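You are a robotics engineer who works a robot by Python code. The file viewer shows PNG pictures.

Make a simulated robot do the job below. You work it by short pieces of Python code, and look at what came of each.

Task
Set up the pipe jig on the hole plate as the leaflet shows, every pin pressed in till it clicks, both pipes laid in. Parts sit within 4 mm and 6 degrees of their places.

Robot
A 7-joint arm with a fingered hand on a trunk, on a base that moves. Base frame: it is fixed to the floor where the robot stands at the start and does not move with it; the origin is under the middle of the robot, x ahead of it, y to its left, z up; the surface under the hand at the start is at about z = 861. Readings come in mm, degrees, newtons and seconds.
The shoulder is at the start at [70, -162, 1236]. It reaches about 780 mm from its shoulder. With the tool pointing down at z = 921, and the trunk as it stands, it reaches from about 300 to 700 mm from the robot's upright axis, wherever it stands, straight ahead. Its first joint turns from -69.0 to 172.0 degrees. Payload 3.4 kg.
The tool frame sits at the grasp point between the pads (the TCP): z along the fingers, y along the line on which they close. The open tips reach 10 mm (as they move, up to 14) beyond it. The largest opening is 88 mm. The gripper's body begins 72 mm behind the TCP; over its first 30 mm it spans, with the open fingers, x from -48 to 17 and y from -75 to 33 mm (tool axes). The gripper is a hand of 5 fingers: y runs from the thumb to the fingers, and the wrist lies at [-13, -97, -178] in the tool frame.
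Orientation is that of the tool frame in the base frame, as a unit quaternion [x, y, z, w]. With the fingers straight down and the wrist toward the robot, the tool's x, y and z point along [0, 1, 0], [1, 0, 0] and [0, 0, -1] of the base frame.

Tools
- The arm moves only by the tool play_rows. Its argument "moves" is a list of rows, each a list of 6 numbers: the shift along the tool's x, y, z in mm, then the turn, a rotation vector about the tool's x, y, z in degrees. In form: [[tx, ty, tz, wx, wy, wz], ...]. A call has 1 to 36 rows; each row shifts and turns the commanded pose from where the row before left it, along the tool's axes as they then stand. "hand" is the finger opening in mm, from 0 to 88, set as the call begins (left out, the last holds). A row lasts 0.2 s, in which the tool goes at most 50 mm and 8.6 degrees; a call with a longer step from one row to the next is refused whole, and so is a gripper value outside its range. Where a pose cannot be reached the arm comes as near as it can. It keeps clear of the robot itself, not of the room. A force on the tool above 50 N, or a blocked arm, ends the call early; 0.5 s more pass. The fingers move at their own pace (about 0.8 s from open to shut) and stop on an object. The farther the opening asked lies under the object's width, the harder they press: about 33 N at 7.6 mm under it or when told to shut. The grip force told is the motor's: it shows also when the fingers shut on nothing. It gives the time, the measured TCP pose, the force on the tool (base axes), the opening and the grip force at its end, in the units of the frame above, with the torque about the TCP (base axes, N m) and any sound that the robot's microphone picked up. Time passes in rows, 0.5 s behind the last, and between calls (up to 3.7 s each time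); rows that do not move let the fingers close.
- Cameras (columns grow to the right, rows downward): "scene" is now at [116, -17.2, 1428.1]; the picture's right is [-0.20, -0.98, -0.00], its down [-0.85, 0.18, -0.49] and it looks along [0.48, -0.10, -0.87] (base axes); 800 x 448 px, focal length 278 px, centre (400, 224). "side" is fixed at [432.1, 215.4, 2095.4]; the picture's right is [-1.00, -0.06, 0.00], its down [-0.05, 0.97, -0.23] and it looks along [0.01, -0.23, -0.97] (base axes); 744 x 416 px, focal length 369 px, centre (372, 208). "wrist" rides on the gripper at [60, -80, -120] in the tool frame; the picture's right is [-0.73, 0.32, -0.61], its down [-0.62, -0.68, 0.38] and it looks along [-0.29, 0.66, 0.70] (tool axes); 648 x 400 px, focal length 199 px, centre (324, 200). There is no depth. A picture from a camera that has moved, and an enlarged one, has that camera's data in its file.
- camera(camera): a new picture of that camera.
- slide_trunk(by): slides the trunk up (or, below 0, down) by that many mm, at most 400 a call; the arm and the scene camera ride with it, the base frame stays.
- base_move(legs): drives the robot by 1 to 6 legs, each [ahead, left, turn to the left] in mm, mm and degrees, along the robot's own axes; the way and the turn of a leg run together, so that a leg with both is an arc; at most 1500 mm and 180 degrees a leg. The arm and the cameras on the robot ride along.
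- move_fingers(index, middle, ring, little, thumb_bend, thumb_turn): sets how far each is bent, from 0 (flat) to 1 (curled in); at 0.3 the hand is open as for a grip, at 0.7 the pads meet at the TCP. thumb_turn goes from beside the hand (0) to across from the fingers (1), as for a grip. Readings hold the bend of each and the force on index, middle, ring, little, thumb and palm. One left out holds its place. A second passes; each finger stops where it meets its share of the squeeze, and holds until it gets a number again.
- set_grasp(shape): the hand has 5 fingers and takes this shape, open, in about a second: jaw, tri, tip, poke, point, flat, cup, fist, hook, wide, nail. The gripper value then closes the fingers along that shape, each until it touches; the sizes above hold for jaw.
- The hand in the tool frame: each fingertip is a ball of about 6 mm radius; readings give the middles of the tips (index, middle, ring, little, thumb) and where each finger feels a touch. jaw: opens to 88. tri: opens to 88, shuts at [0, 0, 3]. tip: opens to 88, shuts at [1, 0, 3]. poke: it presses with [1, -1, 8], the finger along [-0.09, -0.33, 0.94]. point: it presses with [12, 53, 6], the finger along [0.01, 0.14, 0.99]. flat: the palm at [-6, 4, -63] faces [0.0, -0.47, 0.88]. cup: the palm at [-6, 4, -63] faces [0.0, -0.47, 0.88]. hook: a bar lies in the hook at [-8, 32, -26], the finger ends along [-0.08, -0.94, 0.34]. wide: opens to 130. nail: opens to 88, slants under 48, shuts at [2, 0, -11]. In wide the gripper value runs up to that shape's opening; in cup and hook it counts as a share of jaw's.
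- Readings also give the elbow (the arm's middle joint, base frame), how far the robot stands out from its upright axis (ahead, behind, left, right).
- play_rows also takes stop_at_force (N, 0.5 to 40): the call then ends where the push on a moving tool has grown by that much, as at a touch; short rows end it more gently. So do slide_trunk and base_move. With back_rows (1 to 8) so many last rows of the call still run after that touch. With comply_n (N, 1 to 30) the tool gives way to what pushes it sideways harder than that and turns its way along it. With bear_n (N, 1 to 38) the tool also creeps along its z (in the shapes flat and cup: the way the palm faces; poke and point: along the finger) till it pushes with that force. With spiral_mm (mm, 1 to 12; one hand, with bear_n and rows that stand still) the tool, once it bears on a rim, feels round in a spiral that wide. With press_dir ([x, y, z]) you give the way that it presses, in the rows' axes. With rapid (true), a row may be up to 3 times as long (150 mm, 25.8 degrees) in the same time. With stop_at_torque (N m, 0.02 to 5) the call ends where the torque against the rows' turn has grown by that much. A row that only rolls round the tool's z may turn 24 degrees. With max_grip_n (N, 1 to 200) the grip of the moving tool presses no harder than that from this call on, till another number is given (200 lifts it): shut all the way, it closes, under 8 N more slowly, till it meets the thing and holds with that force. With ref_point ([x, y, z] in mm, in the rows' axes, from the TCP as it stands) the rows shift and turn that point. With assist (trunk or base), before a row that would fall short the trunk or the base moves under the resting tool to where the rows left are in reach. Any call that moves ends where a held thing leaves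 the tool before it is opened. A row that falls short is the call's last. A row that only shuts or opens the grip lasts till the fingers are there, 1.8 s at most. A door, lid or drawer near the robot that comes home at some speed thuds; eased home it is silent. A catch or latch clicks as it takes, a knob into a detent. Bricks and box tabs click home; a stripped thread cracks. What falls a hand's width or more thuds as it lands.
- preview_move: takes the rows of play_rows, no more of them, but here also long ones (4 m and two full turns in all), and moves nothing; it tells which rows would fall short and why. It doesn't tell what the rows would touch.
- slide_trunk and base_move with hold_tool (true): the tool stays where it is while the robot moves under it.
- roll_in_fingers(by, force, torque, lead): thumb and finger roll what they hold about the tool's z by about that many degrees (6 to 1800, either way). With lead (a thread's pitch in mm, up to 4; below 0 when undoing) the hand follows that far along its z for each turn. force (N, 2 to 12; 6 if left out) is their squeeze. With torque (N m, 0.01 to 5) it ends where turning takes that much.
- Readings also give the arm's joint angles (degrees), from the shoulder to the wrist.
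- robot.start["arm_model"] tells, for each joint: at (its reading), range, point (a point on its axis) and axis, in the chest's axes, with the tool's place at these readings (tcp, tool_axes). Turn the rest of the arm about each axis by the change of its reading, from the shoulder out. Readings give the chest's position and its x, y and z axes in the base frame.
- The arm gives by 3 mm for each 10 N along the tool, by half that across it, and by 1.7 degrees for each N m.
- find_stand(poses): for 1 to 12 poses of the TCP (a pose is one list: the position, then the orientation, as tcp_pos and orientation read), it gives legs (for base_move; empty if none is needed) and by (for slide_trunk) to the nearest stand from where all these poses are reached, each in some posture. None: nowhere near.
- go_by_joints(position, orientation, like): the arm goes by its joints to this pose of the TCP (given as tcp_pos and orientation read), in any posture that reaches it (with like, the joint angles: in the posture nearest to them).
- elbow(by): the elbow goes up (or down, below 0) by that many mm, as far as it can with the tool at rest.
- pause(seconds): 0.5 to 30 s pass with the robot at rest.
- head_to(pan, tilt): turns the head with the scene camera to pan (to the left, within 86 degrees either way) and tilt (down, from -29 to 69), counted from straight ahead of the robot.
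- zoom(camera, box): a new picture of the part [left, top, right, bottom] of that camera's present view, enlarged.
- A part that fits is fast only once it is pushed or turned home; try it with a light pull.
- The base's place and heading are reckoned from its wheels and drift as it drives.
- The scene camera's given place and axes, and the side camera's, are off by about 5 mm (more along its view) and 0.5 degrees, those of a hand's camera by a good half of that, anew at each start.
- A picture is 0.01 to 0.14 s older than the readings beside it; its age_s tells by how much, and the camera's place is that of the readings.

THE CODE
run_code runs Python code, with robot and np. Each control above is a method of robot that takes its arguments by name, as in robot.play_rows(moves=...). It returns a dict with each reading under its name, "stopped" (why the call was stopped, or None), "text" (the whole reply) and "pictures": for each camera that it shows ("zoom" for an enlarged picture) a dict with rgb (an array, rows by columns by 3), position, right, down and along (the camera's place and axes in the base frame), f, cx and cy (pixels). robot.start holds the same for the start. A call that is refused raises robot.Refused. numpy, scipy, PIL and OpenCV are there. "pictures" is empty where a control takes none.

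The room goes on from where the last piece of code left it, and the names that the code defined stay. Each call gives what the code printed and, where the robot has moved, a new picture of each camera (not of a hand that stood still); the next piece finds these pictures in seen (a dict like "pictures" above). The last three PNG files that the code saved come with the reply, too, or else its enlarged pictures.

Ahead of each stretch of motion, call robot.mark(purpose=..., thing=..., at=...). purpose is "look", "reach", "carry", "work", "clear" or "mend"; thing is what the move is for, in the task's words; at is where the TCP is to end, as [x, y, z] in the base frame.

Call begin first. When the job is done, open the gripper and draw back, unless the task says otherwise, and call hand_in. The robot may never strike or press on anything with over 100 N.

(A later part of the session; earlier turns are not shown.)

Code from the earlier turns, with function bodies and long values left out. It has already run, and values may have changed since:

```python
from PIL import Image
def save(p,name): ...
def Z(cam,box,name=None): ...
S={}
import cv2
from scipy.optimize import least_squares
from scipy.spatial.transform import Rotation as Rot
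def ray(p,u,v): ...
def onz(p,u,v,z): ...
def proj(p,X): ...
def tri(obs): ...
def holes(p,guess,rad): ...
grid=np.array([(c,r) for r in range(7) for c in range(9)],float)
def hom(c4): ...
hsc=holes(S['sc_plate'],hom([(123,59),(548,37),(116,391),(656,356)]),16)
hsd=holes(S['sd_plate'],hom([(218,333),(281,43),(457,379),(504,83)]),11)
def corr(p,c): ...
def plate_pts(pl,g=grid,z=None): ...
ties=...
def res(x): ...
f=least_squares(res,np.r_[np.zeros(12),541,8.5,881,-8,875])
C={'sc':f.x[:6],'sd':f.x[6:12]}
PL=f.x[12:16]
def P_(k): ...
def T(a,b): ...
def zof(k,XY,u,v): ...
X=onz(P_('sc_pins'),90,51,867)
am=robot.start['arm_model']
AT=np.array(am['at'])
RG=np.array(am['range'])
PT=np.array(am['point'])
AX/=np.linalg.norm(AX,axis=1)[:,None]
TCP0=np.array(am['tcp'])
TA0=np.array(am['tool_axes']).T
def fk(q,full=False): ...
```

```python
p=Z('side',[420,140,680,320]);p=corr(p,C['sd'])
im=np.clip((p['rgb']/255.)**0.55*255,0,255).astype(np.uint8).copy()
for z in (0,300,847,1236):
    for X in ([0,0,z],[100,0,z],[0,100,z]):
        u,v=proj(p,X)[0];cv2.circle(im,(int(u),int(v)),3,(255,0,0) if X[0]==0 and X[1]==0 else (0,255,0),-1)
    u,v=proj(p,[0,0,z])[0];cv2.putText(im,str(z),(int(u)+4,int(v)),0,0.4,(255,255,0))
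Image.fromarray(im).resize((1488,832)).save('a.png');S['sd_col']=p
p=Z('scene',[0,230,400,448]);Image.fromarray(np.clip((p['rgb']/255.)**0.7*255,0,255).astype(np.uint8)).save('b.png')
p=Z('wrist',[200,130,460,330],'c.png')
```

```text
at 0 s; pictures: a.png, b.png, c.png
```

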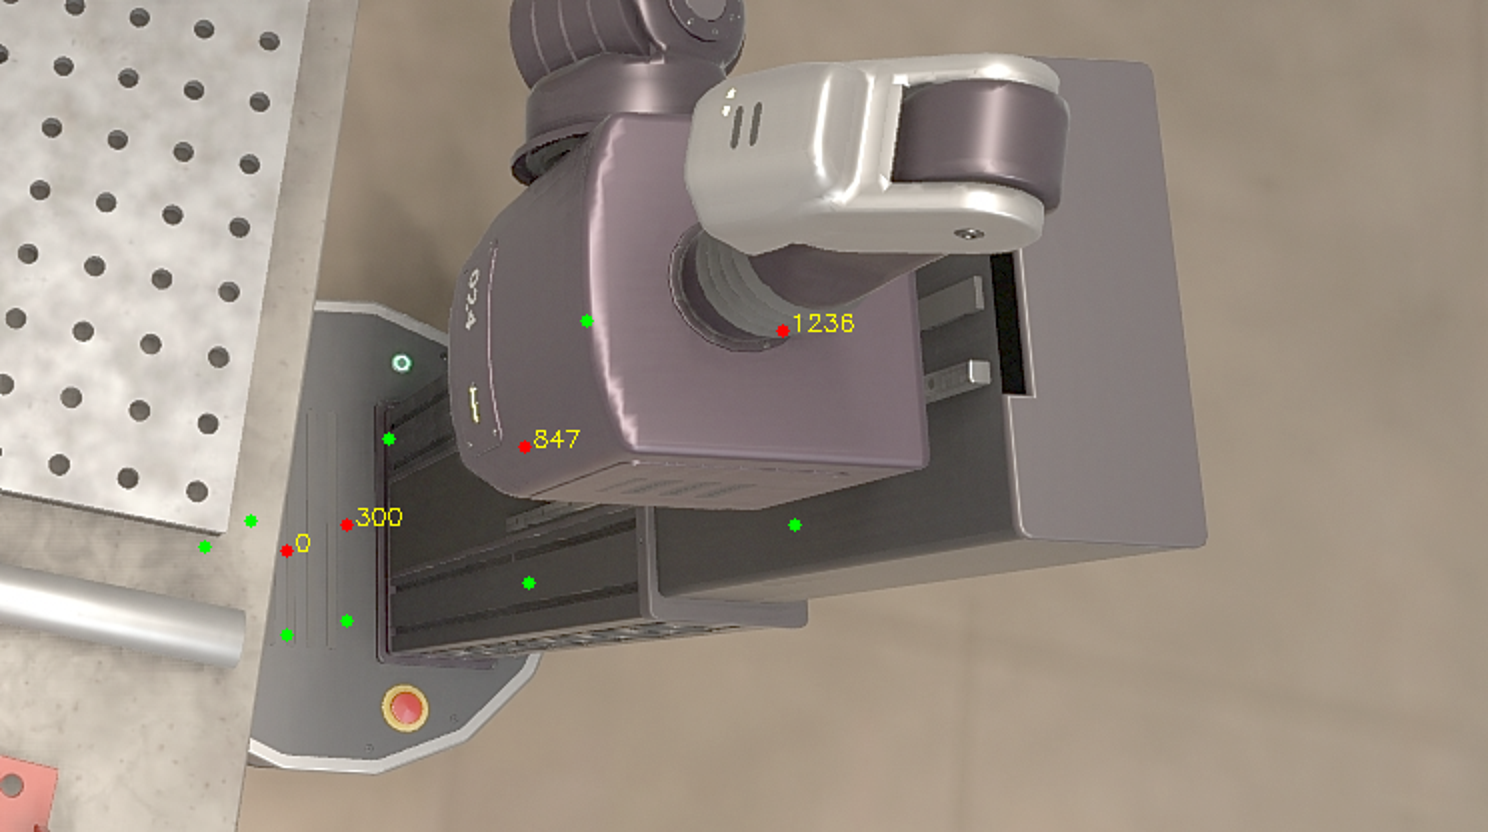

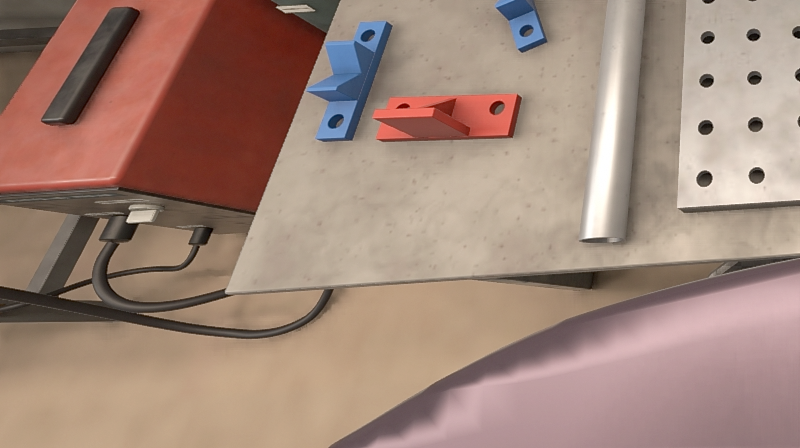

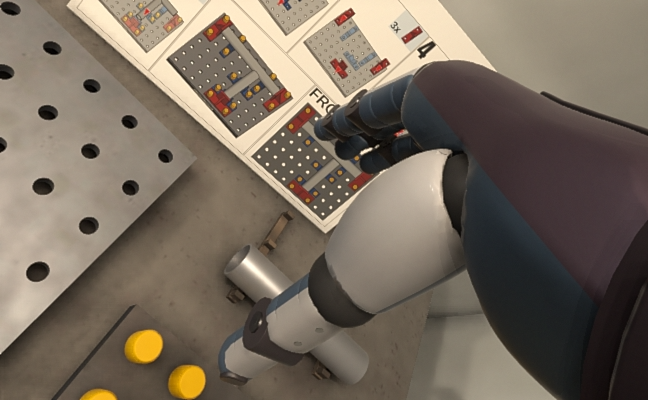

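```python
pz=corr(p,C['sc']) if False else None
p=corr(Z('scene',[200,330,420,400],'a.png'),C['sc'])
print(onz(P_('sc0'),298,372,0),onz(P_('sc0'),298,364,0),onz(P_('sc0'),165,385,0))
BL={}
def blk(name,k,a,b,z=859):
    A=onz(P_(k),*a,z);B=onz(P_(k),*b,z);c=(A+B)/2;d=B-A
    BL[name]=(c,np.degrees(np.arctan2(d[1],d[0])));print(name,c,BL[name][1],np.linalg.norm(d))
blk('B1','sd_a',(419,328.5),(289.5,299.5));blk('B2','sd_a',(343,61.5),(218.5,91.5));blk('B3','sd_b',(386.5,347),(258.5,322.5));blk('B4','sd_c',(335.5,56),(304.5,170))
blk('R1','sd_a',(453,103),(425.5,235.5));blk('R2','sd_b',(295,64),(277,195));blk('R3','sd_c',(442,335.5),(321.5,314))
def Rt(yaw,tx=0,ty=0):
    a=np.radians(yaw);y=np.array([np.cos(a),np.sin(a),0]);z=np.array([0,0,-1.]);R=np.stack([np.cross(y,z),y,z],1)
    return R@Rot.from_rotvec(np.radians([tx,ty,0])).as_matrix()
def rodr(a,t):
    K=np.array([[0,-a[2],a[1]],[a[2],0,-a[0]],[-a[1],a[0],0]]);return np.eye(3)+np.sin(t)*K+(1-np.cos(t))*K@K
def fk(q,full=False):
    R=np.eye(3);t=np.zeros(3);ps=np.zeros((7,3));axs=np.zeros((7,3))
    for i in range(7):
        ps[i]=R@PT[i]+t;axs[i]=R@AX[i]
        Ri=rodr(AX[i],np.radians(q[i]-AT[i]))
        t=R@(PT[i]-Ri@PT[i])+t;R=R@Ri
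    if full: return R@TCP0+t,R@TA0,ps,axs
    return R@TCP0+t,R@TA0
MID=RG.mean(1);HALF=(RG[:,1]-RG[:,0])/2
def rv(R):
    v=np.array([R[2,1]-R[1,2],R[0,2]-R[2,0],R[1,0]-R[0,1]])/2;s=np.linalg.norm(v);c=(np.trace(R)-1)/2
    return v*np.arctan2(s,c)/max(s,1e-9)
def ik(X,R,q0,n=60,null=0.3):
    q=np.array(q0,float)
    for it in range(n):
        x,r,ps,axs=fk(q,True)
        e=np.r_[(X-x)/200,rv(R@r.T)]
        J=np.vstack([np.cross(axs,x-ps).T/200,axs.T])
        m=HALF-np.abs(q-MID);g=-np.sign(q-MID)*np.exp(-m/15)
        Ji=J.T@np.linalg.inv(J@J.T+1e-3*np.eye(6))
        dq=Ji@e+(null if it<n-10 else 0)*(np.eye(7)-Ji@J)@g
        dq*=min(1,0.4/max(np.abs(dq).max(),1e-9))
        q=np.clip(q+np.degrees(dq),RG[:,0],RG[:,1])
    x,r=fk(q);err=np.linalg.norm(X-x)+200*np.linalg.norm(rv(R@r.T))
    return q,err,(HALF-np.abs(q-MID)).min()
def tochest(X,R,st):
    Rb=rodr([0,0,1],np.radians(st[2]));return Rb.T@(np.array(X)-[st[0],st[1],st[3]]),Rb.T@R
def test(X,yaw,st,q0=None,tx=0,ty=0):
    Xc,Rc=tochest(X,Rt(yaw,tx,ty),st);best=None
    for s in ([AT,[-30,30,20,80,40,-20,0]] if q0 is None else [q0]):
        q,e,m=ik(Xc,Rc,s)
        sc=m if e<2 else -e
        if best is None or sc>best[0]: best=(sc,q)
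    return best
def H(c,r,z=None): return plate_pts(PL,np.array([[c,r]],float),z)[0]
print(test([347,-423,1156],0,(0,0,0,1236)))
for k in [(2,1),(6,1),(5,3),(5,5),(0,1),(8,1),(5,6)]: print(k,H(*k))
```

```text
[245.98 433.7    0.  ] [279.   432.96   0.  ] [ 312.63 1016.24    0.  ]
B1 [437.02 419.23 859.  ] -8.679547473013505 100.0300948207329
B2 [504.13 248.85 859.  ] 16.310692694358654 99.62619963041483
B3 [717.18 390.02 859.  ] -6.988493095628215 100.2443494262718
B4 [773.27 -94.6  859.  ] 81.4886255961127 100.47270753011729
R1 [377.39 310.83 859.  ] 80.33882449291933 100.13084546472831
R2 [762.67 239.58 859.  ] 88.60405010570932 100.38101484242523
R3 [703.76  79.34 859.  ] -6.924683291388886 99.84889016649477
(np.float64(-13.928734723446969), array([-56.99,  74.09,  86.51, 118.16,  87.6 , -81.  ,  12.45]))
(2, 1) [479.79 -82.29 880.83]
(6, 1) [ 451.93 -280.34  880.83]
(5, 3) [ 359.87 -216.9   880.83]
(5, 5) [ 260.84 -202.96  880.83]
(0, 1) [493.73  16.73 880.83]
(8, 1) [ 437.99 -379.37  880.83]
(5, 6) [ 211.33 -196.    880.83]
at 0 s; pictures: a.png
```

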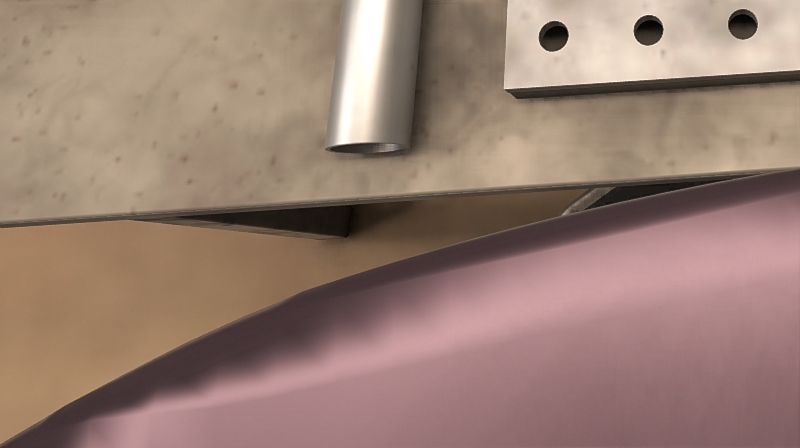

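```python
import time
def boxd(P,lo,hi):
    return np.linalg.norm(np.maximum(np.maximum(lo-P,P-hi),0),axis=-1)
CH=(np.array([-60,-95,-175.]),np.array([170,95,80.]))
def selfd(q):
    x,r,ps,axs=fk(q,True)
    el=ps[3];w=ps[5]
    seg=np.linspace(0,1,6)[:,None]
    d=[boxd(el+seg*(w-el),*CH).min()-45,boxd(w+seg*(x-w),*CH).min()-40,boxd(x+r@np.array([60,-80,-120.]),*CH)-30,boxd(ps[2]+(0.4+0.6*seg)*(el-ps[2]),*CH).min()-45]
    return min(d)
# table of reach by sampling the elbow circle
def ikall(Xc,Rc):
    out=[]
    for s in (AT,[-30,30,20,80,40,-20,0],[30,40,-40,60,0,0,0]):
        q,e,m=ik(Xc,Rc,s,n=30)
        if e<3:
            out.append((min(m,selfd(q)),q))
            if out[-1][0]>12: break
        else: out.append((-e,q))
    return max(out,key=lambda t:t[0])
def row(X,st,yaws):
    return [ikall(*tochest(X,Rt(y),st))[0] for y in yaws]
np.set_printoptions(precision=0,suppress=True,linewidth=170)
t=time.time()
for st in [(70,190,20,1236),(90,160,0,1236),(90,160,40,1236)]:
    print(st)
    for k,(c,a) in BL.items():
        a=(a+45)%90-45;ys=[a-90,a,a+90]
        print(' ',k,np.array(ys),np.array(row([c[0],c[1],880 if k[0]=='B' else 915],st,ys)))
    for k in [(2,1),(6,1),(5,3),(5,5),(0,1),(8,1),(5,6)]:
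        print(' ',k,np.array(row(H(*k,z=914 if k in [(2,1),(6,1),(5,3),(5,5)] else 949),st,[-98,-8,82])))
print(time.time()-t)
```

```text
(70, 190, 20, 1236)
  B1 [-99.  -9.  81.] [-371.  -91.   19.]
  B2 [-74.  16. 106.] [-223.  -40.   25.]
  B3 [-97.  -7.  83.] [-151.   11.  -42.]
  B4 [-99.  -9.  81.] [ -49.   25. -100.]
  R1 [-100.  -10.   80.] [-259.  -66.    9.]
  R2 [-91.  -1.  89.] [-71.   9. -42.]
  R3 [-97.  -7.  83.] [ 6.  8. 13.]
  (2, 1) [-18.  11.  14.]
  (6, 1) [24. 19.  7.]
  (5, 3) [13. 14. 23.]
  (5, 5) [ 0. 10. 26.]
  (0, 1) [-49.   1.  24.]
  (8, 1) [  16.   15. -138.]
  (5, 6) [-135.    6.   10.]
(90, 160, 0, 1236)
  B1 [-99.  -9.  81.] [-505. -152.   16.]
  B2 [-74.  16. 106.] [-301.  -20.   25.]
  B3 [-97.  -7.  83.] [-369. -193. -122.]
  B4 [-99.  -9.  81.] [ -75.   25. -103.]
  R1 [-100.  -10.   80.] [-378.  -71.   16.]
  R2 [-91.  -1.  89.] [-264.    4.  -86.]
  R3 [-97.  -7.  83.] [-68.   4.  22.]
  (2, 1) [-57.   8.  20.]
  (6, 1) [ 9. 27. 12.]
  (5, 3) [-8. 10. 28.]
  (5, 5) [-44.   3.  25.]
  (0, 1) [-93.  -3.  21.]
  (8, 1) [ 18.  24. -83.]
  (5, 6) [-134.  -10.   20.]
(90, 160, 40, 1236)
  B1 [-99.  -9.  81.] [-283. -105.   15.]
  B2 [-74.  16. 106.] [-130.  -39.   29.]
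  B3 [-97.  -7.  83.] [-82.   6.  23.]
  B4 [-99.  -9.  81.] [ 12.  47. -61.]
  R1 [-100.  -10.   80.] [-204.  -93.   -7.]
  R2 [-91.  -1.  89.] [-35.  -3.  15.]
  R3 [-97.  -7.  83.] [17. 16. 24.]
  (2, 1) [11.  5. 27.]
  (6, 1) [  18.   13. -114.]
  (5, 3) [   9.   10. -118.]
  (5, 5) [ -92.   -4. -163.]
  (0, 1) [-23. -75.  19.]
  (8, 1) [  14.    9. -192.]
  (5, 6) [ -68.  -55. -222.]
3.172335386276245
at 0 s; pictures: none, as the robot has not moved
```

```python
def pose7(X,R): return [float(v) for v in X]+[float(v) for v in Rot.from_matrix(R).as_quat()]
def virt(X,R,st):
    Xc,Rc=tochest(X,R,st);return Xc+np.array([-0.7,-1.6,1235.8]),Rc
need={'B1':([437,419,861],81),'B2':([504,249,861],106),'B3b':([717,390,880],-7),'B3a':([717,390,861],83),'B4':([773,-95,861],-9),'R1':([352,314,913],-10),'R2':([737,240,913],-1),'R3':([707,105,913],83),
'21':(H(2,1,895),82),'61':(H(6,1,895),82),'53':(H(5,3,895),-8),'55b':(H(5,5,914),82),'55a':(H(5,5,895),-8),'01':(H(0.52,1,947),82),'81':(H(7.48,1,947),-98),'56':(H(5,5.48,947),-8)}
r=robot.find_stand(poses=[pose7(*virt(need['B1'][0],Rt(81),(70,190,20,1236)))]);print(r)
for st in [(70,190,20,1236),(30,240,15,1236)]:
    print(st)
    for k,(X,y) in need.items():
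        r=robot.find_stand(poses=[pose7(*virt(X,Rt(y),st))]);print(' ',k,r.get('legs'),r.get('by'))
```

```text
{'stopped': None, 'text': 'legs: []\nby: 0.0', 'legs': [], 'by': 0.0, 'pictures': {}}
(70, 190, 20, 1236)
  B1 [] 0.0
  B2 [] 0.0
  B3b [[150.0, 0.0, 0.0]] 0.0
  B3a [[150.0, 0.0, 0.0]] -100.0
  B4 [[75.0, -75.0, 0.0]] 0.0
  R1 [] 0.0
  R2 [[75.0, 0.0, 0.0]] 0.0
  R3 [[75.0, -75.0, 0.0]] 0.0
  21 [] 0.0
  61 [[75.0, -75.0, 0.0]] 0.0
  53 [] 0.0
  55b [] 0.0
  55a [] 0.0
  01 [] 0.0
  81 [] 0.0
  56 [] 0.0
(30, 240, 15, 1236)
  B1 [] 0.0
  B2 [] 0.0
  B3b [[150.0, 0.0, 0.0]] 0.0
  B3a [[150.0, 0.0, 0.0]] -100.0
  B4 [[150.0, -75.0, 0.0]] 0.0
  R1 [] 0.0
  R2 [[75.0, 0.0, 0.0]] -100.0
  R3 [[150.0, -75.0, 0.0]] 0.0
  21 [] -100.0
  61 [[75.0, -150.0, 0.0]] 0.0
  53 [] 0.0
  55b [] 0.0
  55a [] 0.0
  01 [] 0.0
  81 [[75.0, 0.0, 0.0]] 0.0
  56 [] 0.0
at 0 s; pictures: scene, wrist, side
```

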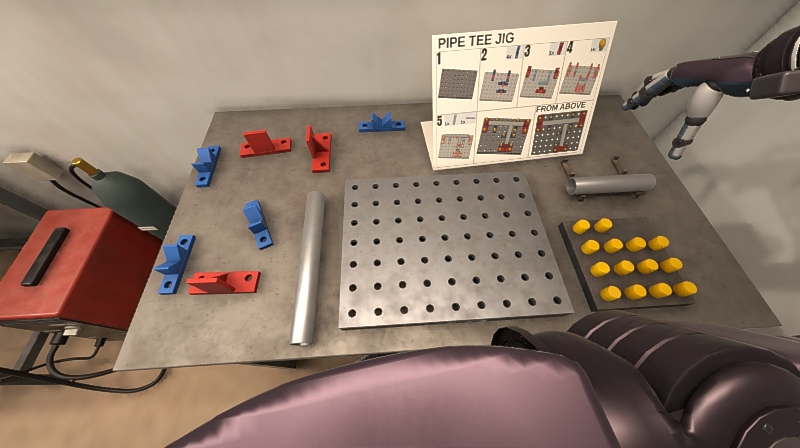

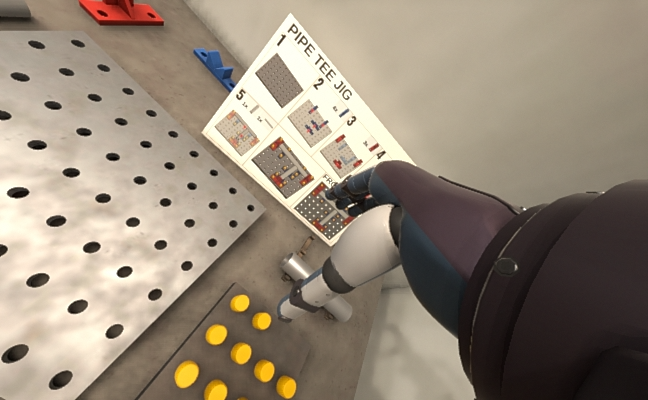

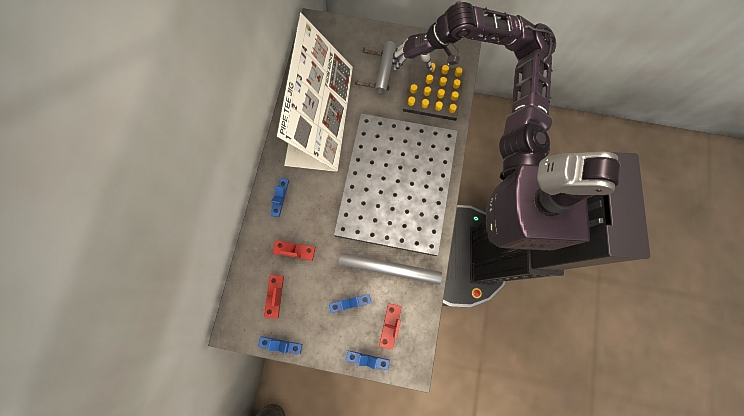

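```python
from scipy.spatial.transform import Slerp
def RofQ(q): return Rot.from_quat(q).as_matrix()
def torows(p0,R0,poses):
    rows=[];p=np.array(p0,float);R=R0
    for X,Rn in poses:
        rows.append([float(v) for v in np.r_[R.T@(np.array(X)-p),Rot.from_matrix(R.T@Rn).as_rotvec(degrees=True)]]);p=np.array(X,float);R=Rn
    return rows
ST=robot.start
def cur(): return np.array(ST['tcp_pos'],float),RofQ(ST['orientation'])
def pv(wps,st=None):
    w=[(X,Rt(y) if np.isscalar(y) else y) for X,y in wps]
    if st is not None: w=[virt(X,R,st) for X,R in w]
    return robot.preview_move(moves=torows(*cur(),w))
def up(X,d): return np.array(X,float)+[0,0,d]
for st in [(100,150,25,1236),(100,150,25,1186)]:
  print(st)
  for k,(X,y) in need.items():
    r=pv([(up(X,90),y),(X,y)],st);print(' ',k,r['text'][:260].replace('\n',' | '))
```

```text
st pose; with assist the robot looks for a place from which the rows are in reach) | fingertips at the l
  B2 would fall short: row 2 (row 2: joint 1, 2, 5 at its end (1 is at the shoulder); short by 76.0 mm and 0.0 degrees; another posture of the arm reaches the last pose; with assist the robot looks for a place from which the rows are in reach) | fingertips at the las
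  B3b would fall short: row 1, 2 (row 1: joint 1, 2 at its end (1 is at the shoulder); short by 160.0 mm and 10.0 degrees; another posture of the arm reaches the last pose; with assist the robot looks for a place from which the rows are in reach) | fingertips at the l
  B3a would fall short: row 1, 2 (row 1: joint 1, 2 at its end (1 is at the shoulder); short by 136.0 mm and 15.0 degrees; the last pose is in reach with the trunk moved by -50.0 mm; with assist the robot looks for a place from which the rows are in reach) | fingertip
  B4 would fall short: row 2 (row 2: joint 1 at its end (1 is at the shoulder); short by 51.0 mm and 0.0 degrees; another posture of the arm reaches the last pose; with assist the robot looks for a place from which the rows are in reach) | fingertips at the last pose
  R1 would fall short: row 1, 2 (row 1: joint 1, 4, 6 at its end (1 is at the shoulder); short by 382.0 mm and 28.0 degrees; the last pose is in reach with the trunk moved by 50.0 mm; with assist the robot looks for a place from which the rows are in reach) | fingert
  R2 would fall short: row 1, 2 (row 1: joint 1, 2 at its end (1 is at the shoulder); short by 28.0 mm and 2.0 degrees; another posture of the arm reaches the last pose; with assist the robot looks for a place from which the rows are in reach) | fingertips at the las
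  R3 would fall short: row 2 (row 2: joint 1, 5 at its end (1 is at the shoulder); short by 67.0 mm and 0.0 degrees; another posture of the arm reaches the last pose; with assist the robot looks for a place from which the rows are in reach) | fingertips at the last p
  21 every row is in reach | fingertips at the last pose, as now bent (base frame): [[270.0, -328.0, 893.0], [282.0, -334.0, 892.0], [294.0, -342.0, 895.0], [304.0, -351.0, 911.0], [220.0, -413.0, 894.0]]
  61 would fall short: row 1, 2 (row 1: joint 1, 6 at its end (1 is at the shoulder); short by 144.0 mm and 27.0 degrees; another posture of the arm reaches the last pose; with assist the robot looks for a place from which the rows are in reach) | fingertips at the l
  53 every row is in reach | fingertips at the last pose, as now bent (base frame): [[125.0, -465.0, 893.0], [118.0, -477.0, 892.0], [111.0, -489.0, 895.0], [102.0, -499.0, 911.0], [40.0, -415.0, 894.0]]
  55b would fall short: row 1, 2 (row 1: joint 1, 6 at its end (1 is at the shoulder); short by 250.0 mm and 37.0 degrees; another posture of the arm reaches the last pose; with assist the robot looks for a place from which the rows are in reach) | fingertips at the l
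  55a would fall short: row 1, 2 (row 1: joint 1, 4, 6 at its end (1 is at the shoulder); short by 216.0 mm and 19.0 degrees; another posture of the arm reaches the last pose; with assist the robot looks for a place from which the rows are in reach) | fingertips at th
  01 every row is in reach | fingertips at the last pose, as now bent (base frame): [[310.0, -266.0, 945.0], [322.0, -272.0, 944.0], [334.0, -280.0, 947.0], [344.0, -289.0, 963.0], [260.0, -351.0, 946.0]]
  81 would fall short: row 1, 2 (row 1: joint 1, 6 at its end (1 is at the shoulder); short by 308.0 mm and 115.0 degrees; another posture of the arm reaches the last pose; with assist the robot looks for a place from which the rows are in reach) | fingertips at the 
  56 would fall short: row 1, 2 (row 1: joint 1, 6 at its end (1 is at the shoulder); short by 344.0 mm and 29.0 degrees; the last pose is in reach with the trunk moved by -50.0 mm; with assist the robot looks for a place from which the rows are in reach) | fingertip
(100, 150, 25, 1186)
  B1 would fall short: row 1, 2 (row 1: joint 1, 2 at its end (1 is at the shoulder); short by 108.0 mm and 11.0 degrees; another posture of the arm reaches the last pose; with assist the robot looks for a place from which the rows are in reach) | fingertips at the l
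  B2 would fall short: row 2 (row 2: joint 1, 2 at its end (1 is at the shoulder); short by 28.0 mm and 0.0 degrees; another posture of the arm reaches the last pose; with assist the robot looks for a place from which the rows are in reach) | fingertips at the last p
  B3b would fall short: row 1, 2 (row 1: joint 1, 2 at its end (1 is at the shoulder); short by 142.0 mm and 9.0 degrees; another posture of the arm reaches the last pose; with assist the robot looks for a place from which the rows are in reach) | fingertips at the la
  B3a would fall short: row 1, 2 (row 1: joint 1, 2 at its end (1 is at the shoulder); short by 113.0 mm and 13.0 degrees; another posture of the arm reaches the last pose; with assist the robot looks for a place from which the rows are in reach) | fingertips at the l
  B4 every row is in reach | fingertips at the last pose, as now bent (base frame): [[551.0, -531.0, 909.0], [544.0, -543.0, 908.0], [536.0, -555.0, 911.0], [527.0, -564.0, 927.0], [466.0, -479.0, 910.0]]
  R1 would fall short: row 1, 2 (row 1: joint 1, 6 at its end (1 is at the shoulder); short by 406.0 mm and 30.0 degrees; the last pose is in reach with the trunk moved by -50.0 mm; with assist the robot looks for a place from which the rows are in reach) | fingertip
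  R2 would fall short: row 1, 2 (row 1: joint 1, 2 at its end (1 is at the shoulder); short by 8.0 mm and 1.0 degrees; another posture of the arm reaches the last pose; with assist the robot looks for a place from which the rows are in reach) | fingertips at the last
  R3 would fall short: row 2 (row 2: joint 1, 5 at its end (1 is at the shoulder); short by 18.0 mm and 0.0 degrees; another posture of the arm reaches the last pose; with assist the robot looks for a place from which the rows are in reach) | fingertips at the last p
  21 every row is in reach | fingertips at the last pose, as now bent (base frame): [[270.0, -327.0, 943.0], [282.0, -334.0, 942.0], [294.0, -342.0, 945.0], [304.0, -351.0, 961.0], [220.0, -413.0, 944.0]]
  61 would fall short: row 1, 2 (row 1: joint 1, 6 at its end (1 is at the shoulder); short by 170.0 mm and 35.0 degrees; another posture of the arm reaches the last pose; with assist the robot looks for a place from which the rows are in reach) | fingertips at the l
  53 every row is in reach | fingertips at the last pose, as now bent (base frame): [[125.0, -465.0, 943.0], [118.0, -477.0, 942.0], [111.0, -489.0, 945.0], [102.0, -499.0, 961.0], [39.0, -415.0, 944.0]]
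  55b would fall short: row 1, 2 (row 1: joint 1, 6 at its end (1 is at the shoulder); short by 287.0 mm and 45.0 degrees; another posture of the arm reaches the last pose; with assist the robot looks for a place from which the rows are in reach) | fingertips at the l
  55a would fall short: row 1, 2 (row 1: joint 1, 6 at its end (1 is at the shoulder); short by 315.0 mm and 28.0 degrees; another posture of the arm reaches the last pose; with assist the robot looks for a place from which the rows are in reach) | fingertips at the l
  01 every row is in reach | fingertips at the last pose, as now bent (base frame): [[310.0, -265.0, 995.0], [322.0, -272.0, 994.0], [334.0, -280.0, 997.0], [344.0, -289.0, 1013.0], [260.0, -351.0, 996.0]]
  81 would fall short: row 1, 2 (row 1: joint 1, 6 at its end (1 is at the shoulder); short by 302.0 mm and 118.0 degrees; another posture of the arm reaches the last pose; with assist the robot looks for a place from which the rows are in reach) | fingertips at the 
  56 would fall short: row 1, 2 (row 1: joint 1, 6 at its end (1 is at the shoulder); short by 357.0 mm and 31.0 degrees; another posture of the arm reaches the last pose; with assist the robot looks for a place from which the rows are in reach) | fingertips at the l
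at 0 s; pictures: scene, wrist, side
```

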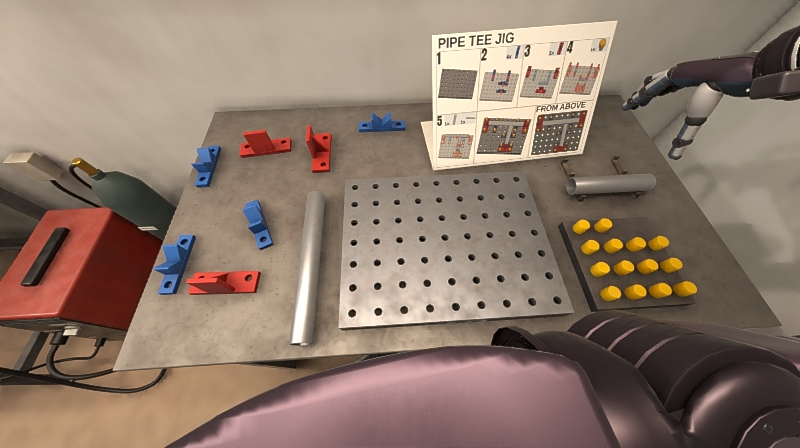

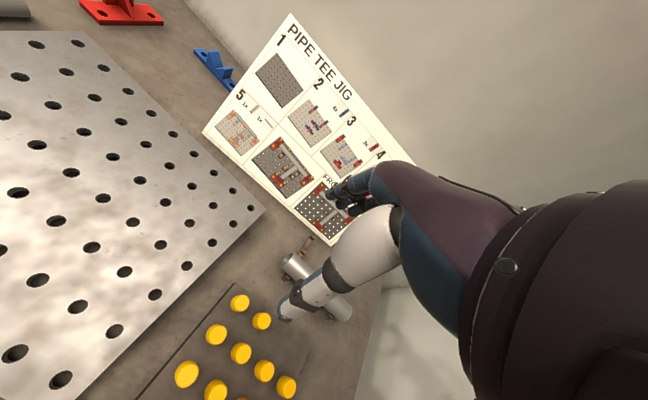

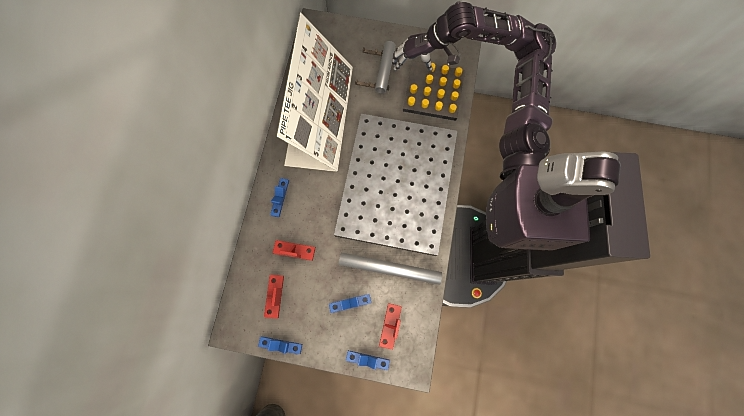

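```python
def marg(X,y,st,hs=(1166,1236,1306)):
    best=(-999,None,None)
    for h in hs:
        s=(st[0],st[1],st[2],h);m=[]
        for dz in (0,70):
            Xc,Rc=tochest(up(X,dz),Rt(y),s)
            W=Xc+Rc@np.array([-12,-96,-178.])
            if np.linalg.norm(W-[70,-158.6,0])>572: m.append((-50,None));break
            m.append(ikall(Xc,Rc))
        mm=min(a for a,_ in m)
        if mm>best[0]: best=(mm,h,m[0][1])
    return best
t=time.time();print(list(need))
for x,y in [(40,220),(80,190),(120,150),(150,110),(60,140),(100,100)]:
    for hd in (10,25,40):
        print(x,y,hd,np.array([marg(X,yw,(x,y,hd))[0] for X,yw in need.values()]))
print(time.time()-t)
```

```text
['B1', 'B2', 'B3b', 'B3a', 'B4', 'R1', 'R2', 'R3', '21', '61', '53', '55b', '55a', '01', '81', '56']
40 220 10 [ 22.  23. -50. -50. -50. -49.  15. -50.  18. -50.  20.  28.  14.  18.  19.   9.]
40 220 25 [ 21.  25.   7. -50.  18. -60.   9.  16.  23. -50.  16.  18.  12.  17.  22.   7.]
40 220 40 [  22.   32.   11.   14.   32.  -78.    8.   18.   23.  -50.   14. -167.    5.   29.   14.    1.]
80 190 10 [ 20.  25.   1. -50.  17. -46.   7.  14.  17.   7.  17.  29.  12.  18.  21.   7.]
80 190 25 [ 17.  26.   0.  15.  27. -54.   1.  16.  28.   4.  14.  16.   7.  23.  24.   1.]
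80 190 40 [  17.   32.    7.   21.   39.  -71.    9.   21.   31.  -50.   13. -172.  -13.   26.   15.  -25.]
120 150 10 [ 16.  26. -28. -50.  18. -57.   0.  19.  26.  20.  10.  25.   8.  19.  21.  -2.]
120 150 25 [ 14.  26.  -4.  20.  20. -64. -12.  21.  19.  15.  12. -18. -15.  15.  25. -27.]
120 150 40 [  18.   26.  -11.   26.   36.  -77.    8.   30.   19.  -96.    1. -175.  -37.   15.   15.  -64.]
150 110 10 [ 12.  26. -50. -50.  18. -84.  -4.  22.  20.  23.   2.  16. -19.   9.  18. -26.]
150 110 25 [ 18.  26. -19.  21.  14. -90. -12.  24.  15.  23.  -3. -31. -46.   5.  15. -60.]
150 110 40 [  15.   23.  -20.   26.   32.  -98.    5.   33.   13.  -87.  -27. -176. -147.    5.   14. -174.]
60 140 10 [ 20.  25. -50. -50.  17. -89.   6.  19.  26.  14.  12.  26.   5.  22.  24. -20.]
60 140 25 [ 19.  26. -50. -50.  25. -91.   7.  16.  28.  16.  14.  12.   0.  22.  20.  -8.]
60 140 40 [  18.   30.    7.   15.   28. -106.    2.   19.   24.    2.   13. -136.  -26.   14.   21.  -23.]
100 100 10 [  17.   26.  -50.  -50.   18. -112.    6.   18.   28.   21.    3.   15.  -11.   20.   19.  -74.]
100 100 25 [  15.   26.    1.  -50.   16. -110.    0.   21.   17.   25.    6.   20.  -26.   14.   21.  -36.]
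100 100 40 [  14.   29.    4.   20.   21. -118.    2.   25.   26.   10.   -4. -140.  -82.   13.   23. -107.]
45.62827253341675
at 0 s; pictures: none, as the robot has not moved
```

```python
import warnings;warnings.filterwarnings('ignore')
x0,TZ,ps0,_=fk(np.zeros(7),True)
SH=ps0[1];EU=np.array([28.4,0,-308.9]);EF=np.array([-28.6,0,-261.0]);WT=TZ.T@(ps0[5]-x0)
j4s=np.linspace(2,144,285);Wl=EU+Rot.from_euler('y',-j4s[:,None],degrees=True).apply(EF);Dl=np.linalg.norm(Wl,axis=1);i0=np.argmax(Dl)
PSI=np.radians(np.arange(0,360,5.))
def sols(Xc,Rc):
    W=Xc+Rc@WT-SH;d=np.linalg.norm(W)
    if d>Dl[i0] or d<Dl[-1]: return None
    j4=np.interp(-d,-Dl[i0:],j4s[i0:]);R4=Rot.from_euler('y',-j4,degrees=True);w=EU+R4.apply(EF)
    a=np.cross(w,W);R0=Rot.from_rotvec(a/np.linalg.norm(a)*np.arctan2(np.linalg.norm(a),w@W))
    Rs=Rot.from_rotvec(PSI[:,None]*W/d)*R0
    e=-Rs.as_euler('YXZ',degrees=True)
    wv=-((Rs*R4).inv()*Rot.from_matrix(Rc@TZ.T)).as_euler('ZYZ',degrees=True)
    wrap=lambda a:(a+180)%360-180
    e2=np.c_[wrap(e[:,0]+180),wrap(180-e[:,1]),wrap(e[:,2]+180)];w2=np.c_[wrap(wv[:,0]+180),-wv[:,1],wrap(wv[:,2]+180)]
    Q=np.vstack([np.c_[a,np.full(len(a),j4),b] for a in (e,e2) for b in (wv,w2)])
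    el=SH+Rs.apply(EU);Wc=W+SH
    s=np.linspace(0,1,6)[None,:,None]
    sd=np.minimum(boxd(el[:,None]+s*(Wc-el)[:,None],*CH).min(1)-45,boxd(SH+(0.5+0.5*s)*(el-SH)[:,None],*CH).min(1)-45)
    sd=np.minimum(sd,min(boxd(Wc+s[0]*(Xc-Wc),*CH).min()-40,boxd(Xc+Rc@np.array([60,-80,-120.]),*CH)-30))
    m=np.minimum((HALF-np.abs(Q-MID)).min(1),np.tile(sd,4));m=np.minimum(m,j4-15)
    return Q,m,np.tile(el,(4,1))
def bestq(X,y,st,R=None):
    s=sols(*tochest(X,Rt(y) if R is None else R,st))
    if s is None: return -99,None
    m=s[1].copy();m[np.abs(s[0][:,1])>85]-=15
    i=np.argmax(m);return m[i],s[0][i]
m,q=bestq([500,0,900],20,(0,0,0,1236));print(m,q,fk(q)[0]+[0,0,1236])
def marg(X,y,st,hs=(1136,1186,1236,1286,1336,1386,1436)):
    return max((min(bestq(up(X,dz),y,(*st[:3],h))[0] for dz in (0,70)),h) for h in hs)
print(list(need));t=time.time()
for x,y in [(40,220),(80,190),(120,150),(150,110),(100,100)]:
    for hd in (10,20,30):
        M=np.array([marg(X,yw,(x,y,hd)) for X,yw in need.values()]);print(x,y,hd,M[:,0],(M[:,1]-1236)/50)
print(time.time()-t)
```

```text
27.996926595413 [  87.   25. -119.  105.   35.  -52.   88.] [500.  -0. 899.]
['B1', 'B2', 'B3b', 'B3a', 'B4', 'R1', 'R2', 'R3', '21', '61', '53', '55b', '55a', '01', '81', '56']
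40 220 10 [ 39.  39. -99. -99.  -1.   0.  30. -99.  34. -10.  33.  22.  26.  42.  42.  24.] [-1.  2.  4.  4. -2. -2.  0.  4.  3. -1.  4.  1.  4.  4. -1.  4.]
40 220 20 [ 43.  44.  21. -99.  24.   3.  31.  13.  35. -12.  29.  23.  25.  46.  43.  18.] [ 2.  3. -2.  4. -2.  0.  1. -1.  3. -1.  4.  3.  4.  4. -1.  4.]
40 220 30 [ 48.  48.  23. -99.  31.  -2.  35.  18.  24. -24.  27.  16.  21.  33.  44.  16.] [ 3.  3.  0.  4. -2.  4.  2.  0.  4. -2.  4.  4.  4.  3. -1.  4.]
80 190 10 [ 34.  44.   2. -99.  37.  -8.  29.  24.  43.   3.  29.  26.  23.  47.  39.  18.] [-1.  3. -2.  4. -1.  3.  1.  0.  3.  0.  4.  2.  4.  4. -1.  4.]
80 190 20 [ 40.  48.  22. -99.  38.  -4.  30.  29.  43.   6.  27.  22.  19.  45.  41.  11.] [ 2.  3.  0.  4. -1.  4.  2.  1.  4.  1.  4.  2.  4.  4. -2.  4.]
80 190 30 [44. 50. 23. 31. 42.  0. 33. 30. 33. -2. 25. 20. 11. 29. 43.  1.] [ 3.  3.  1. -2.  0.  1.  3.  1.  4.  1.  4.  4.  4.  4. -2.  4.]
120 150 10 [ 25.  44.  -3. -99.  41. -15.  28.  34.  51.  20.  27.  27.  17.  35.  30.   6.] [-2.  3. -2.  4.  1.  0.  2.  1.  4.  3.  4.  3.  4.  4.  2.  4.]
120 150 20 [ 34.  48.  18.  25.  43. -13.  28.  39.  50.  19.  21.  22.  12.  33.  32.   1.] [ 1.  3. -1. -2.  1.  3.  3.  2.  4.  2.  4.  1.  4.  4.  4.  4.]
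120 150 30 [39. 55. 19. 36. 45. -7. 31. 41. 35. 10. 16. 21.  6. 21. 31. -5.] [ 3.  4.  1. -1.  1.  4.  4.  2.  4.  2.  4.  4.  4.  4.  1.  4.]
150 110 10 [ 14.  43. -15. -99.  41. -22.  24.  42.  41.  29.  24.  20.  16.  27.  24.   5.] [-2.  2. -2.  4.  2. -2.  2.  2.  4.  4.  4.  2.  4.  4.  4.  4.]
150 110 20 [ 27.  47.  11.  28.  41. -16.  25.  42.  40.  26.  18.  26.   6.  24.  28.  -1.] [ 0.  3. -2. -2.  2.  0.  3.  2.  4.  4.  4.  3.  4.  4.  3.  4.]
150 110 30 [34. 53. 17. 39. 43. -9. 26. 48. 25. 21. 10. 27.  3. 22. 25. -5.] [ 2.  4.  1. -1.  2.  1.  4.  3.  4.  4.  4.  4.  4.  4.  3.  4.]
100 100 10 [ 15.  41. -99. -99.  35. -16.  24.  31.  49.  31.  26.  20.  19.  36.  24.   2.] [-2.  0.  4.  4.  1. -2.  0.  0.  4.  3.  4.  4.  4.  4.  1.  4.]
100 100 20 [ 29.  46. -99. -99.  40. -10.  27.  36.  47.  22.  23.  22.  11.  33.  29.   0.] [-1.  2.  4.  4.  1.  1.  2.  1.  4.  4.  4.  2.  4.  4.  3.  4.]
100 100 30 [38. 50. 18.  9. 42. -4. 29. 42. 46. 17. 14. 28.  7. 30. 29. -4.] [ 1.  3. -1. -2.  1.  1.  3.  2.  4.  4.  4.  3.  4.  4.  4.  4.]
5.588520288467407
at 0 s; pictures: none, as the robot has not moved
```

```python
need.update({'61b':(H(6,1,914),-8),'61m':(H(6,1,895),-98),'53b':(H(5,3,914),82),'21b':(H(2,1,914),-8),'R1w':([352,314,913],80),'56w':(H(5,5.48,947),82),'01w':(H(0.52,1,947),-8),'81w':(H(7.48,1,947),-8),'LP':([380,130,870],82),'LPp':(H(4,1,933),-8)})
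st=(90,180,20)
for k,(X,y) in need.items():
    print(k.ljust(4),np.array([min(bestq(up(X,dz),y,(*st,h))[0] for dz in (0,70)) for h in (1186,1236,1286,1336,1386)]),bestq(X,y,(*st,1266))[1])
for s in [(0,200,0),(-40,260,0),(-40,260,-15),(-40,200,10),(-80,200,10),(-80,120,20),(0,290,-20)]:
    print(s,[(k,np.array(marg(*need[k],s))) for k in ('R1','01','LP','56')])
```

```text
B1   [29. 33. 36. 39. 36.] [  66.   18. -107.   99.   36.  -40.   44.]
B2   [29. 33. 38. 45. 48.] [ 62.  46. -98.  99.  93. -36. -45.]
B3b  [ 20.  21. -99. -99. -99.] [  72.   -6. -110.   26.   56.  -54.   83.]
B3a  [-99 -99 -99 -99 -99] None
B4   [ 36.  41.  31.   5. -99.] [  68.   56. -107.   52.   69.  -23.   50.]
R1   [-13. -13. -13. -13.  -7.] [ 102.  -27. -140.  124.   67.  -76. -174.]
R2   [23. 23. 26. 29. 29.] [  84.   28. -118.   72.   50.  -51.   92.]
R3   [ 25.  29.  32.  24. -99.] [  78.   49. -110.   56.  -37.   48.   98.]
21   [19. 17. 21. 27. 30.] [-20. 101. -38. 102. -12.  29.  57.]
61   [  3.   7.  10.   5. -99.] [ -59.   75.   25.   55.  140.  -76. -126.]
53   [10. 13. 17. 20. 23.] [144.  72. 107. 120. 122.  61.  -2.]
55b  [10. 15. 18. 23. 18.] [145.  72.  98. 104.  49.  58. -26.]
55a  [ 4.  7. 10. 12. 13.] [-52.  -8.  74. 123.  69. -64. -37.]
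01   [15. 16. 16. 22. 31.] [-41.  68.  25. 116.  98. -59. -57.]
81   [37. 38. 36. 34. 34.] [ 75.  26. 112. 100. -63. -42. -17.]
56   [3. 2. 6. 6. 5.] [-59. -10.  80. 129.  77. -67. -35.]
61b  [23. 25. 27. 30. 31.] [140.  66. 116. 102. 114.  47.  21.]
61m  [25. 28. 32. 31. 31.] [ 66.  10. 114. 106. -56. -43.  -9.]
53b  [ 9. 14. 19. 19. 17.] [145.  69. 113.  93.  40.  57.  -3.]
21b  [-99. -99.   4.  10.  18.] [-54.  50.  28. 134.  22. -60.  55.]
R1w  [-99. -99.   1.   9.  17.] [  88.   19. -136.  135.    8.  -53.   92.]
56w  [ 6. 11. 15. 20. 17.] [ 150.   68.   88.  109. -131.  -60.  149.]
01w  [-99. -99. -99.   1.   8.] [  95.   -8.  138.  143.  -18.  -79. -128.]
81w  [18. 20. 24. 27. 29.] [ 138.   67.  107.   88.  -80.  -54. -138.]
LP   [-99. -99.   1.  10.  19.] [  67.   71. -127.  134.    9.  -26.   41.]
LPp  [11. 12. 16. 21. 21.] [139.  57. 126. 123. 135.  49.   1.]
(0, 200, 0) [('R1', array([  -1., 1286.])), ('01', array([  34., 1386.])), ('LP', array([  51., 1436.])), ('56', array([  24., 1436.]))]
(-40, 260, 0) [('R1', array([  11., 1136.])), ('01', array([  22., 1336.])), ('LP', array([  48., 1386.])), ('56', array([  29., 1436.]))]
(-40, 260, -15) [('R1', array([   3., 1186.])), ('01', array([  14., 1286.])), ('LP', array([  42., 1386.])), ('56', array([  42., 1436.]))]
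(-40, 200, 10) [('R1', array([  10., 1136.])), ('01', array([  34., 1386.])), ('LP', array([  53., 1436.])), ('56', array([  24., 1436.]))]
(-80, 200, 10) [('R1', array([  14., 1136.])), ('01', array([  26., 1336.])), ('LP', array([  50., 1386.])), ('56', array([  26., 1436.]))]
(-80, 120, 20) [('R1', array([  11., 1136.])), ('01', array([  38., 1386.])), ('LP', array([  51., 1386.])), ('56', array([  21., 1436.]))]
(0, 290, -20) [('R1', array([   1., 1186.])), ('01', array([  16., 1286.])), ('LP', array([  41., 1386.])), ('56', array([  46., 1436.]))]
at 0 s; pictures: none, as the robot has not moved
```

```python
p=S['sd_col']
for z in (250,300,350): print(z,onz(p,390/2,655/2,z),onz(p,390/2,405/2,z))
for z in (1400,1450,1500): print(z,onz(p,1022/2,538/2,z),onz(p,1205/2,545/2,z),onz(p,1152/2,65/2,z))
for z in (850,900,950,1000): print(z,onz(p,645/2,615/2,z),onz(p,805/2,622/2,z))
def famq(X,y,st,like,R=None):
    s=sols(*tochest(X,Rt(y) if R is None else R,st))
    if s is None: return -99,None
    m=s[1].copy();m[(s[0][:,1]>88)|(s[0][:,5]>0)]=-99
    out=[]
    for sel in (s[0][:,2]<-30,np.abs(s[0][:,2])<=30,s[0][:,2]>30):
        mm=np.where(sel,m,-99);i=np.argmax(mm);out.append(f'{mm[i]:4.0f} {s[0][i]}' if mm[i]>0 else '  --')
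    return ' | '.join(out)
for st,ks in [((0,200,5,1236),['B1','B2','55a','53','56','01']),((0,200,5,1336),['B1','B2','55a','53','56','01']),((85,180,25,1236),['B4','21','B3b','61b','R2','81','R3'])]:
    print(st)
    for k in ks: print(' ',k.ljust(4),famq(*need[k],st,None))
for ty in (-20,20): print(ty,famq(need['R1'][0],0,(0,200,5,1336),None,Rt(-10,0,ty)),'||',famq(need['01'][0],0,(0,200,5,1336),None,Rt(82,0,ty)))
```

```text
250 [-58. 129. 250.] [ -60. -141.  250.]
300 [-45. 132. 300.] [ -47. -131.  300.]
350 [-31. 134. 350.] [ -33. -121.  350.]
1400 [ -10.  122. 1400.] [ -84.  121. 1400.] [ -85.  -87. 1400.]
1450 [  22.  129. 1450.] [ -47.  128. 1450.] [ -48.  -65. 1450.]
1500 [  54.  136. 1500.] [ -10.  135. 1500.] [ -11.  -43. 1500.]
850 [-82. 119. 850.] [-197.  118.  850.]
900 [-62. 123. 900.] [-172.  122.  900.]
950 [-41. 127. 950.] [-147.  125.  950.]
1000 [ -21.  130. 1000.] [-121.  129. 1000.]
(0, 200, 5, 1236)
  B1     27 [ 63.   4. -92.  76.  67. -43.  -3.] |   -- |   --
  B2     33 [  76.   20. -108.   65.  128.  -48.  -78.] |   -- |   --
  55a    -- |   -- |   16 [-50.  28.  51. 127.  54. -61.  -3.]
  53     -- |   -- |   24 [-40.  48.  36. 115.  50. -57.  12.]
  56     -- |   -- |    9 [-53.  26.  62. 135.  62. -70.  -3.]
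  01     31 [  92.   63. -116.   89.  131.  -48.  -74.] |   -- |    4 [ 107.    0.  140.   89.  -97.  -77. -157.]
(0, 200, 5, 1336)
  B1      5 [  61.   -4. -111.   54.   88.  -23.  -19.] |   -- |   --
  B2     23 [  64.    9. -112.   38.  141.  -50.  -99.] |    5 [ 42.   1. -28.  38.  58. -76. -94.] |    1 [  72.  -17.  146.   38.  -96.  -62. -135.]
  55a    -- |   13 [-53.  36.  30. 111.  45. -35.   5.] |   26 [-38.  18.  43. 111.  49. -55. -21.]
  53     45 [ 23.  87. -82.  99. -16. -21. 116.] |   35 [-31.  41.  23.  99.  45. -45.   3.] |   27 [-25.  31.  30.  99.  44. -54.  -9.]
  56     -- |   -- |   21 [-45.  18.  49. 122.  53. -60. -16.]
  01     35 [  67.   58. -100.   77.  128.  -46.  -83.] |    4 [ 28.  44. -26.  77.  84. -77. -73.] |    5 [  91.    3.  142.   77.  -89.  -73. -159.]
(85, 180, 25, 1236)
  B4     44 [ 63.  67. -95.  59.  65. -29.  48.] |   35 [ 29.  58. -28.  59.  47. -46.  29.] |   35 [ 73.  15. 111.  59. -47. -46. -66.]
  21     -- |   -- |   13 [ 153.   66.  132.  105. -151.  -35. -156.]
  B3b    24 [  82.    5. -123.   46.   65.  -55.   95.] |    8 [ 51.  -4. -27.  46. -12. -73.  57.] |   --
  61b    -- |   -- |   22 [ 137.   63.  107.  104.  -68.  -57. -150.]
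  R2     26 [  88.   37. -117.   79.   51.  -55.   91.] |    3 [ 37.  -5.  13.  79. -21. -78.  12.] |    4 [100. -19. 143.  79. -66. -15. -63.]
  81     -- |   -- |   38 [ 79.  34. 109. 101. -66. -43. -20.]
  R3     30 [  77.   59. -102.   63.  134.  -51.  -75.] |    5 [ 41.  48. -28.  63.  87. -76. -65.] |    7 [  96.   13.  139.   63.  -91.  -74. -135.]
-20   -- |   -- |   -- ||   50 [ 53.  66. -86.  94. 105. -27. -77.] |   27 [ 15.  52. -26.  94.  81. -54. -75.] |    3 [ 93.   1. 144.  94. -67. -73. 169.]
20    8 [ -5.   1. -45. 111. -26. -73.  66.] |   -- |   -- ||   12 [  73.   43. -113.   49.  149.  -69.  -88.] |   -- |   --
at 0 s; pictures: none, as the robot has not moved
```

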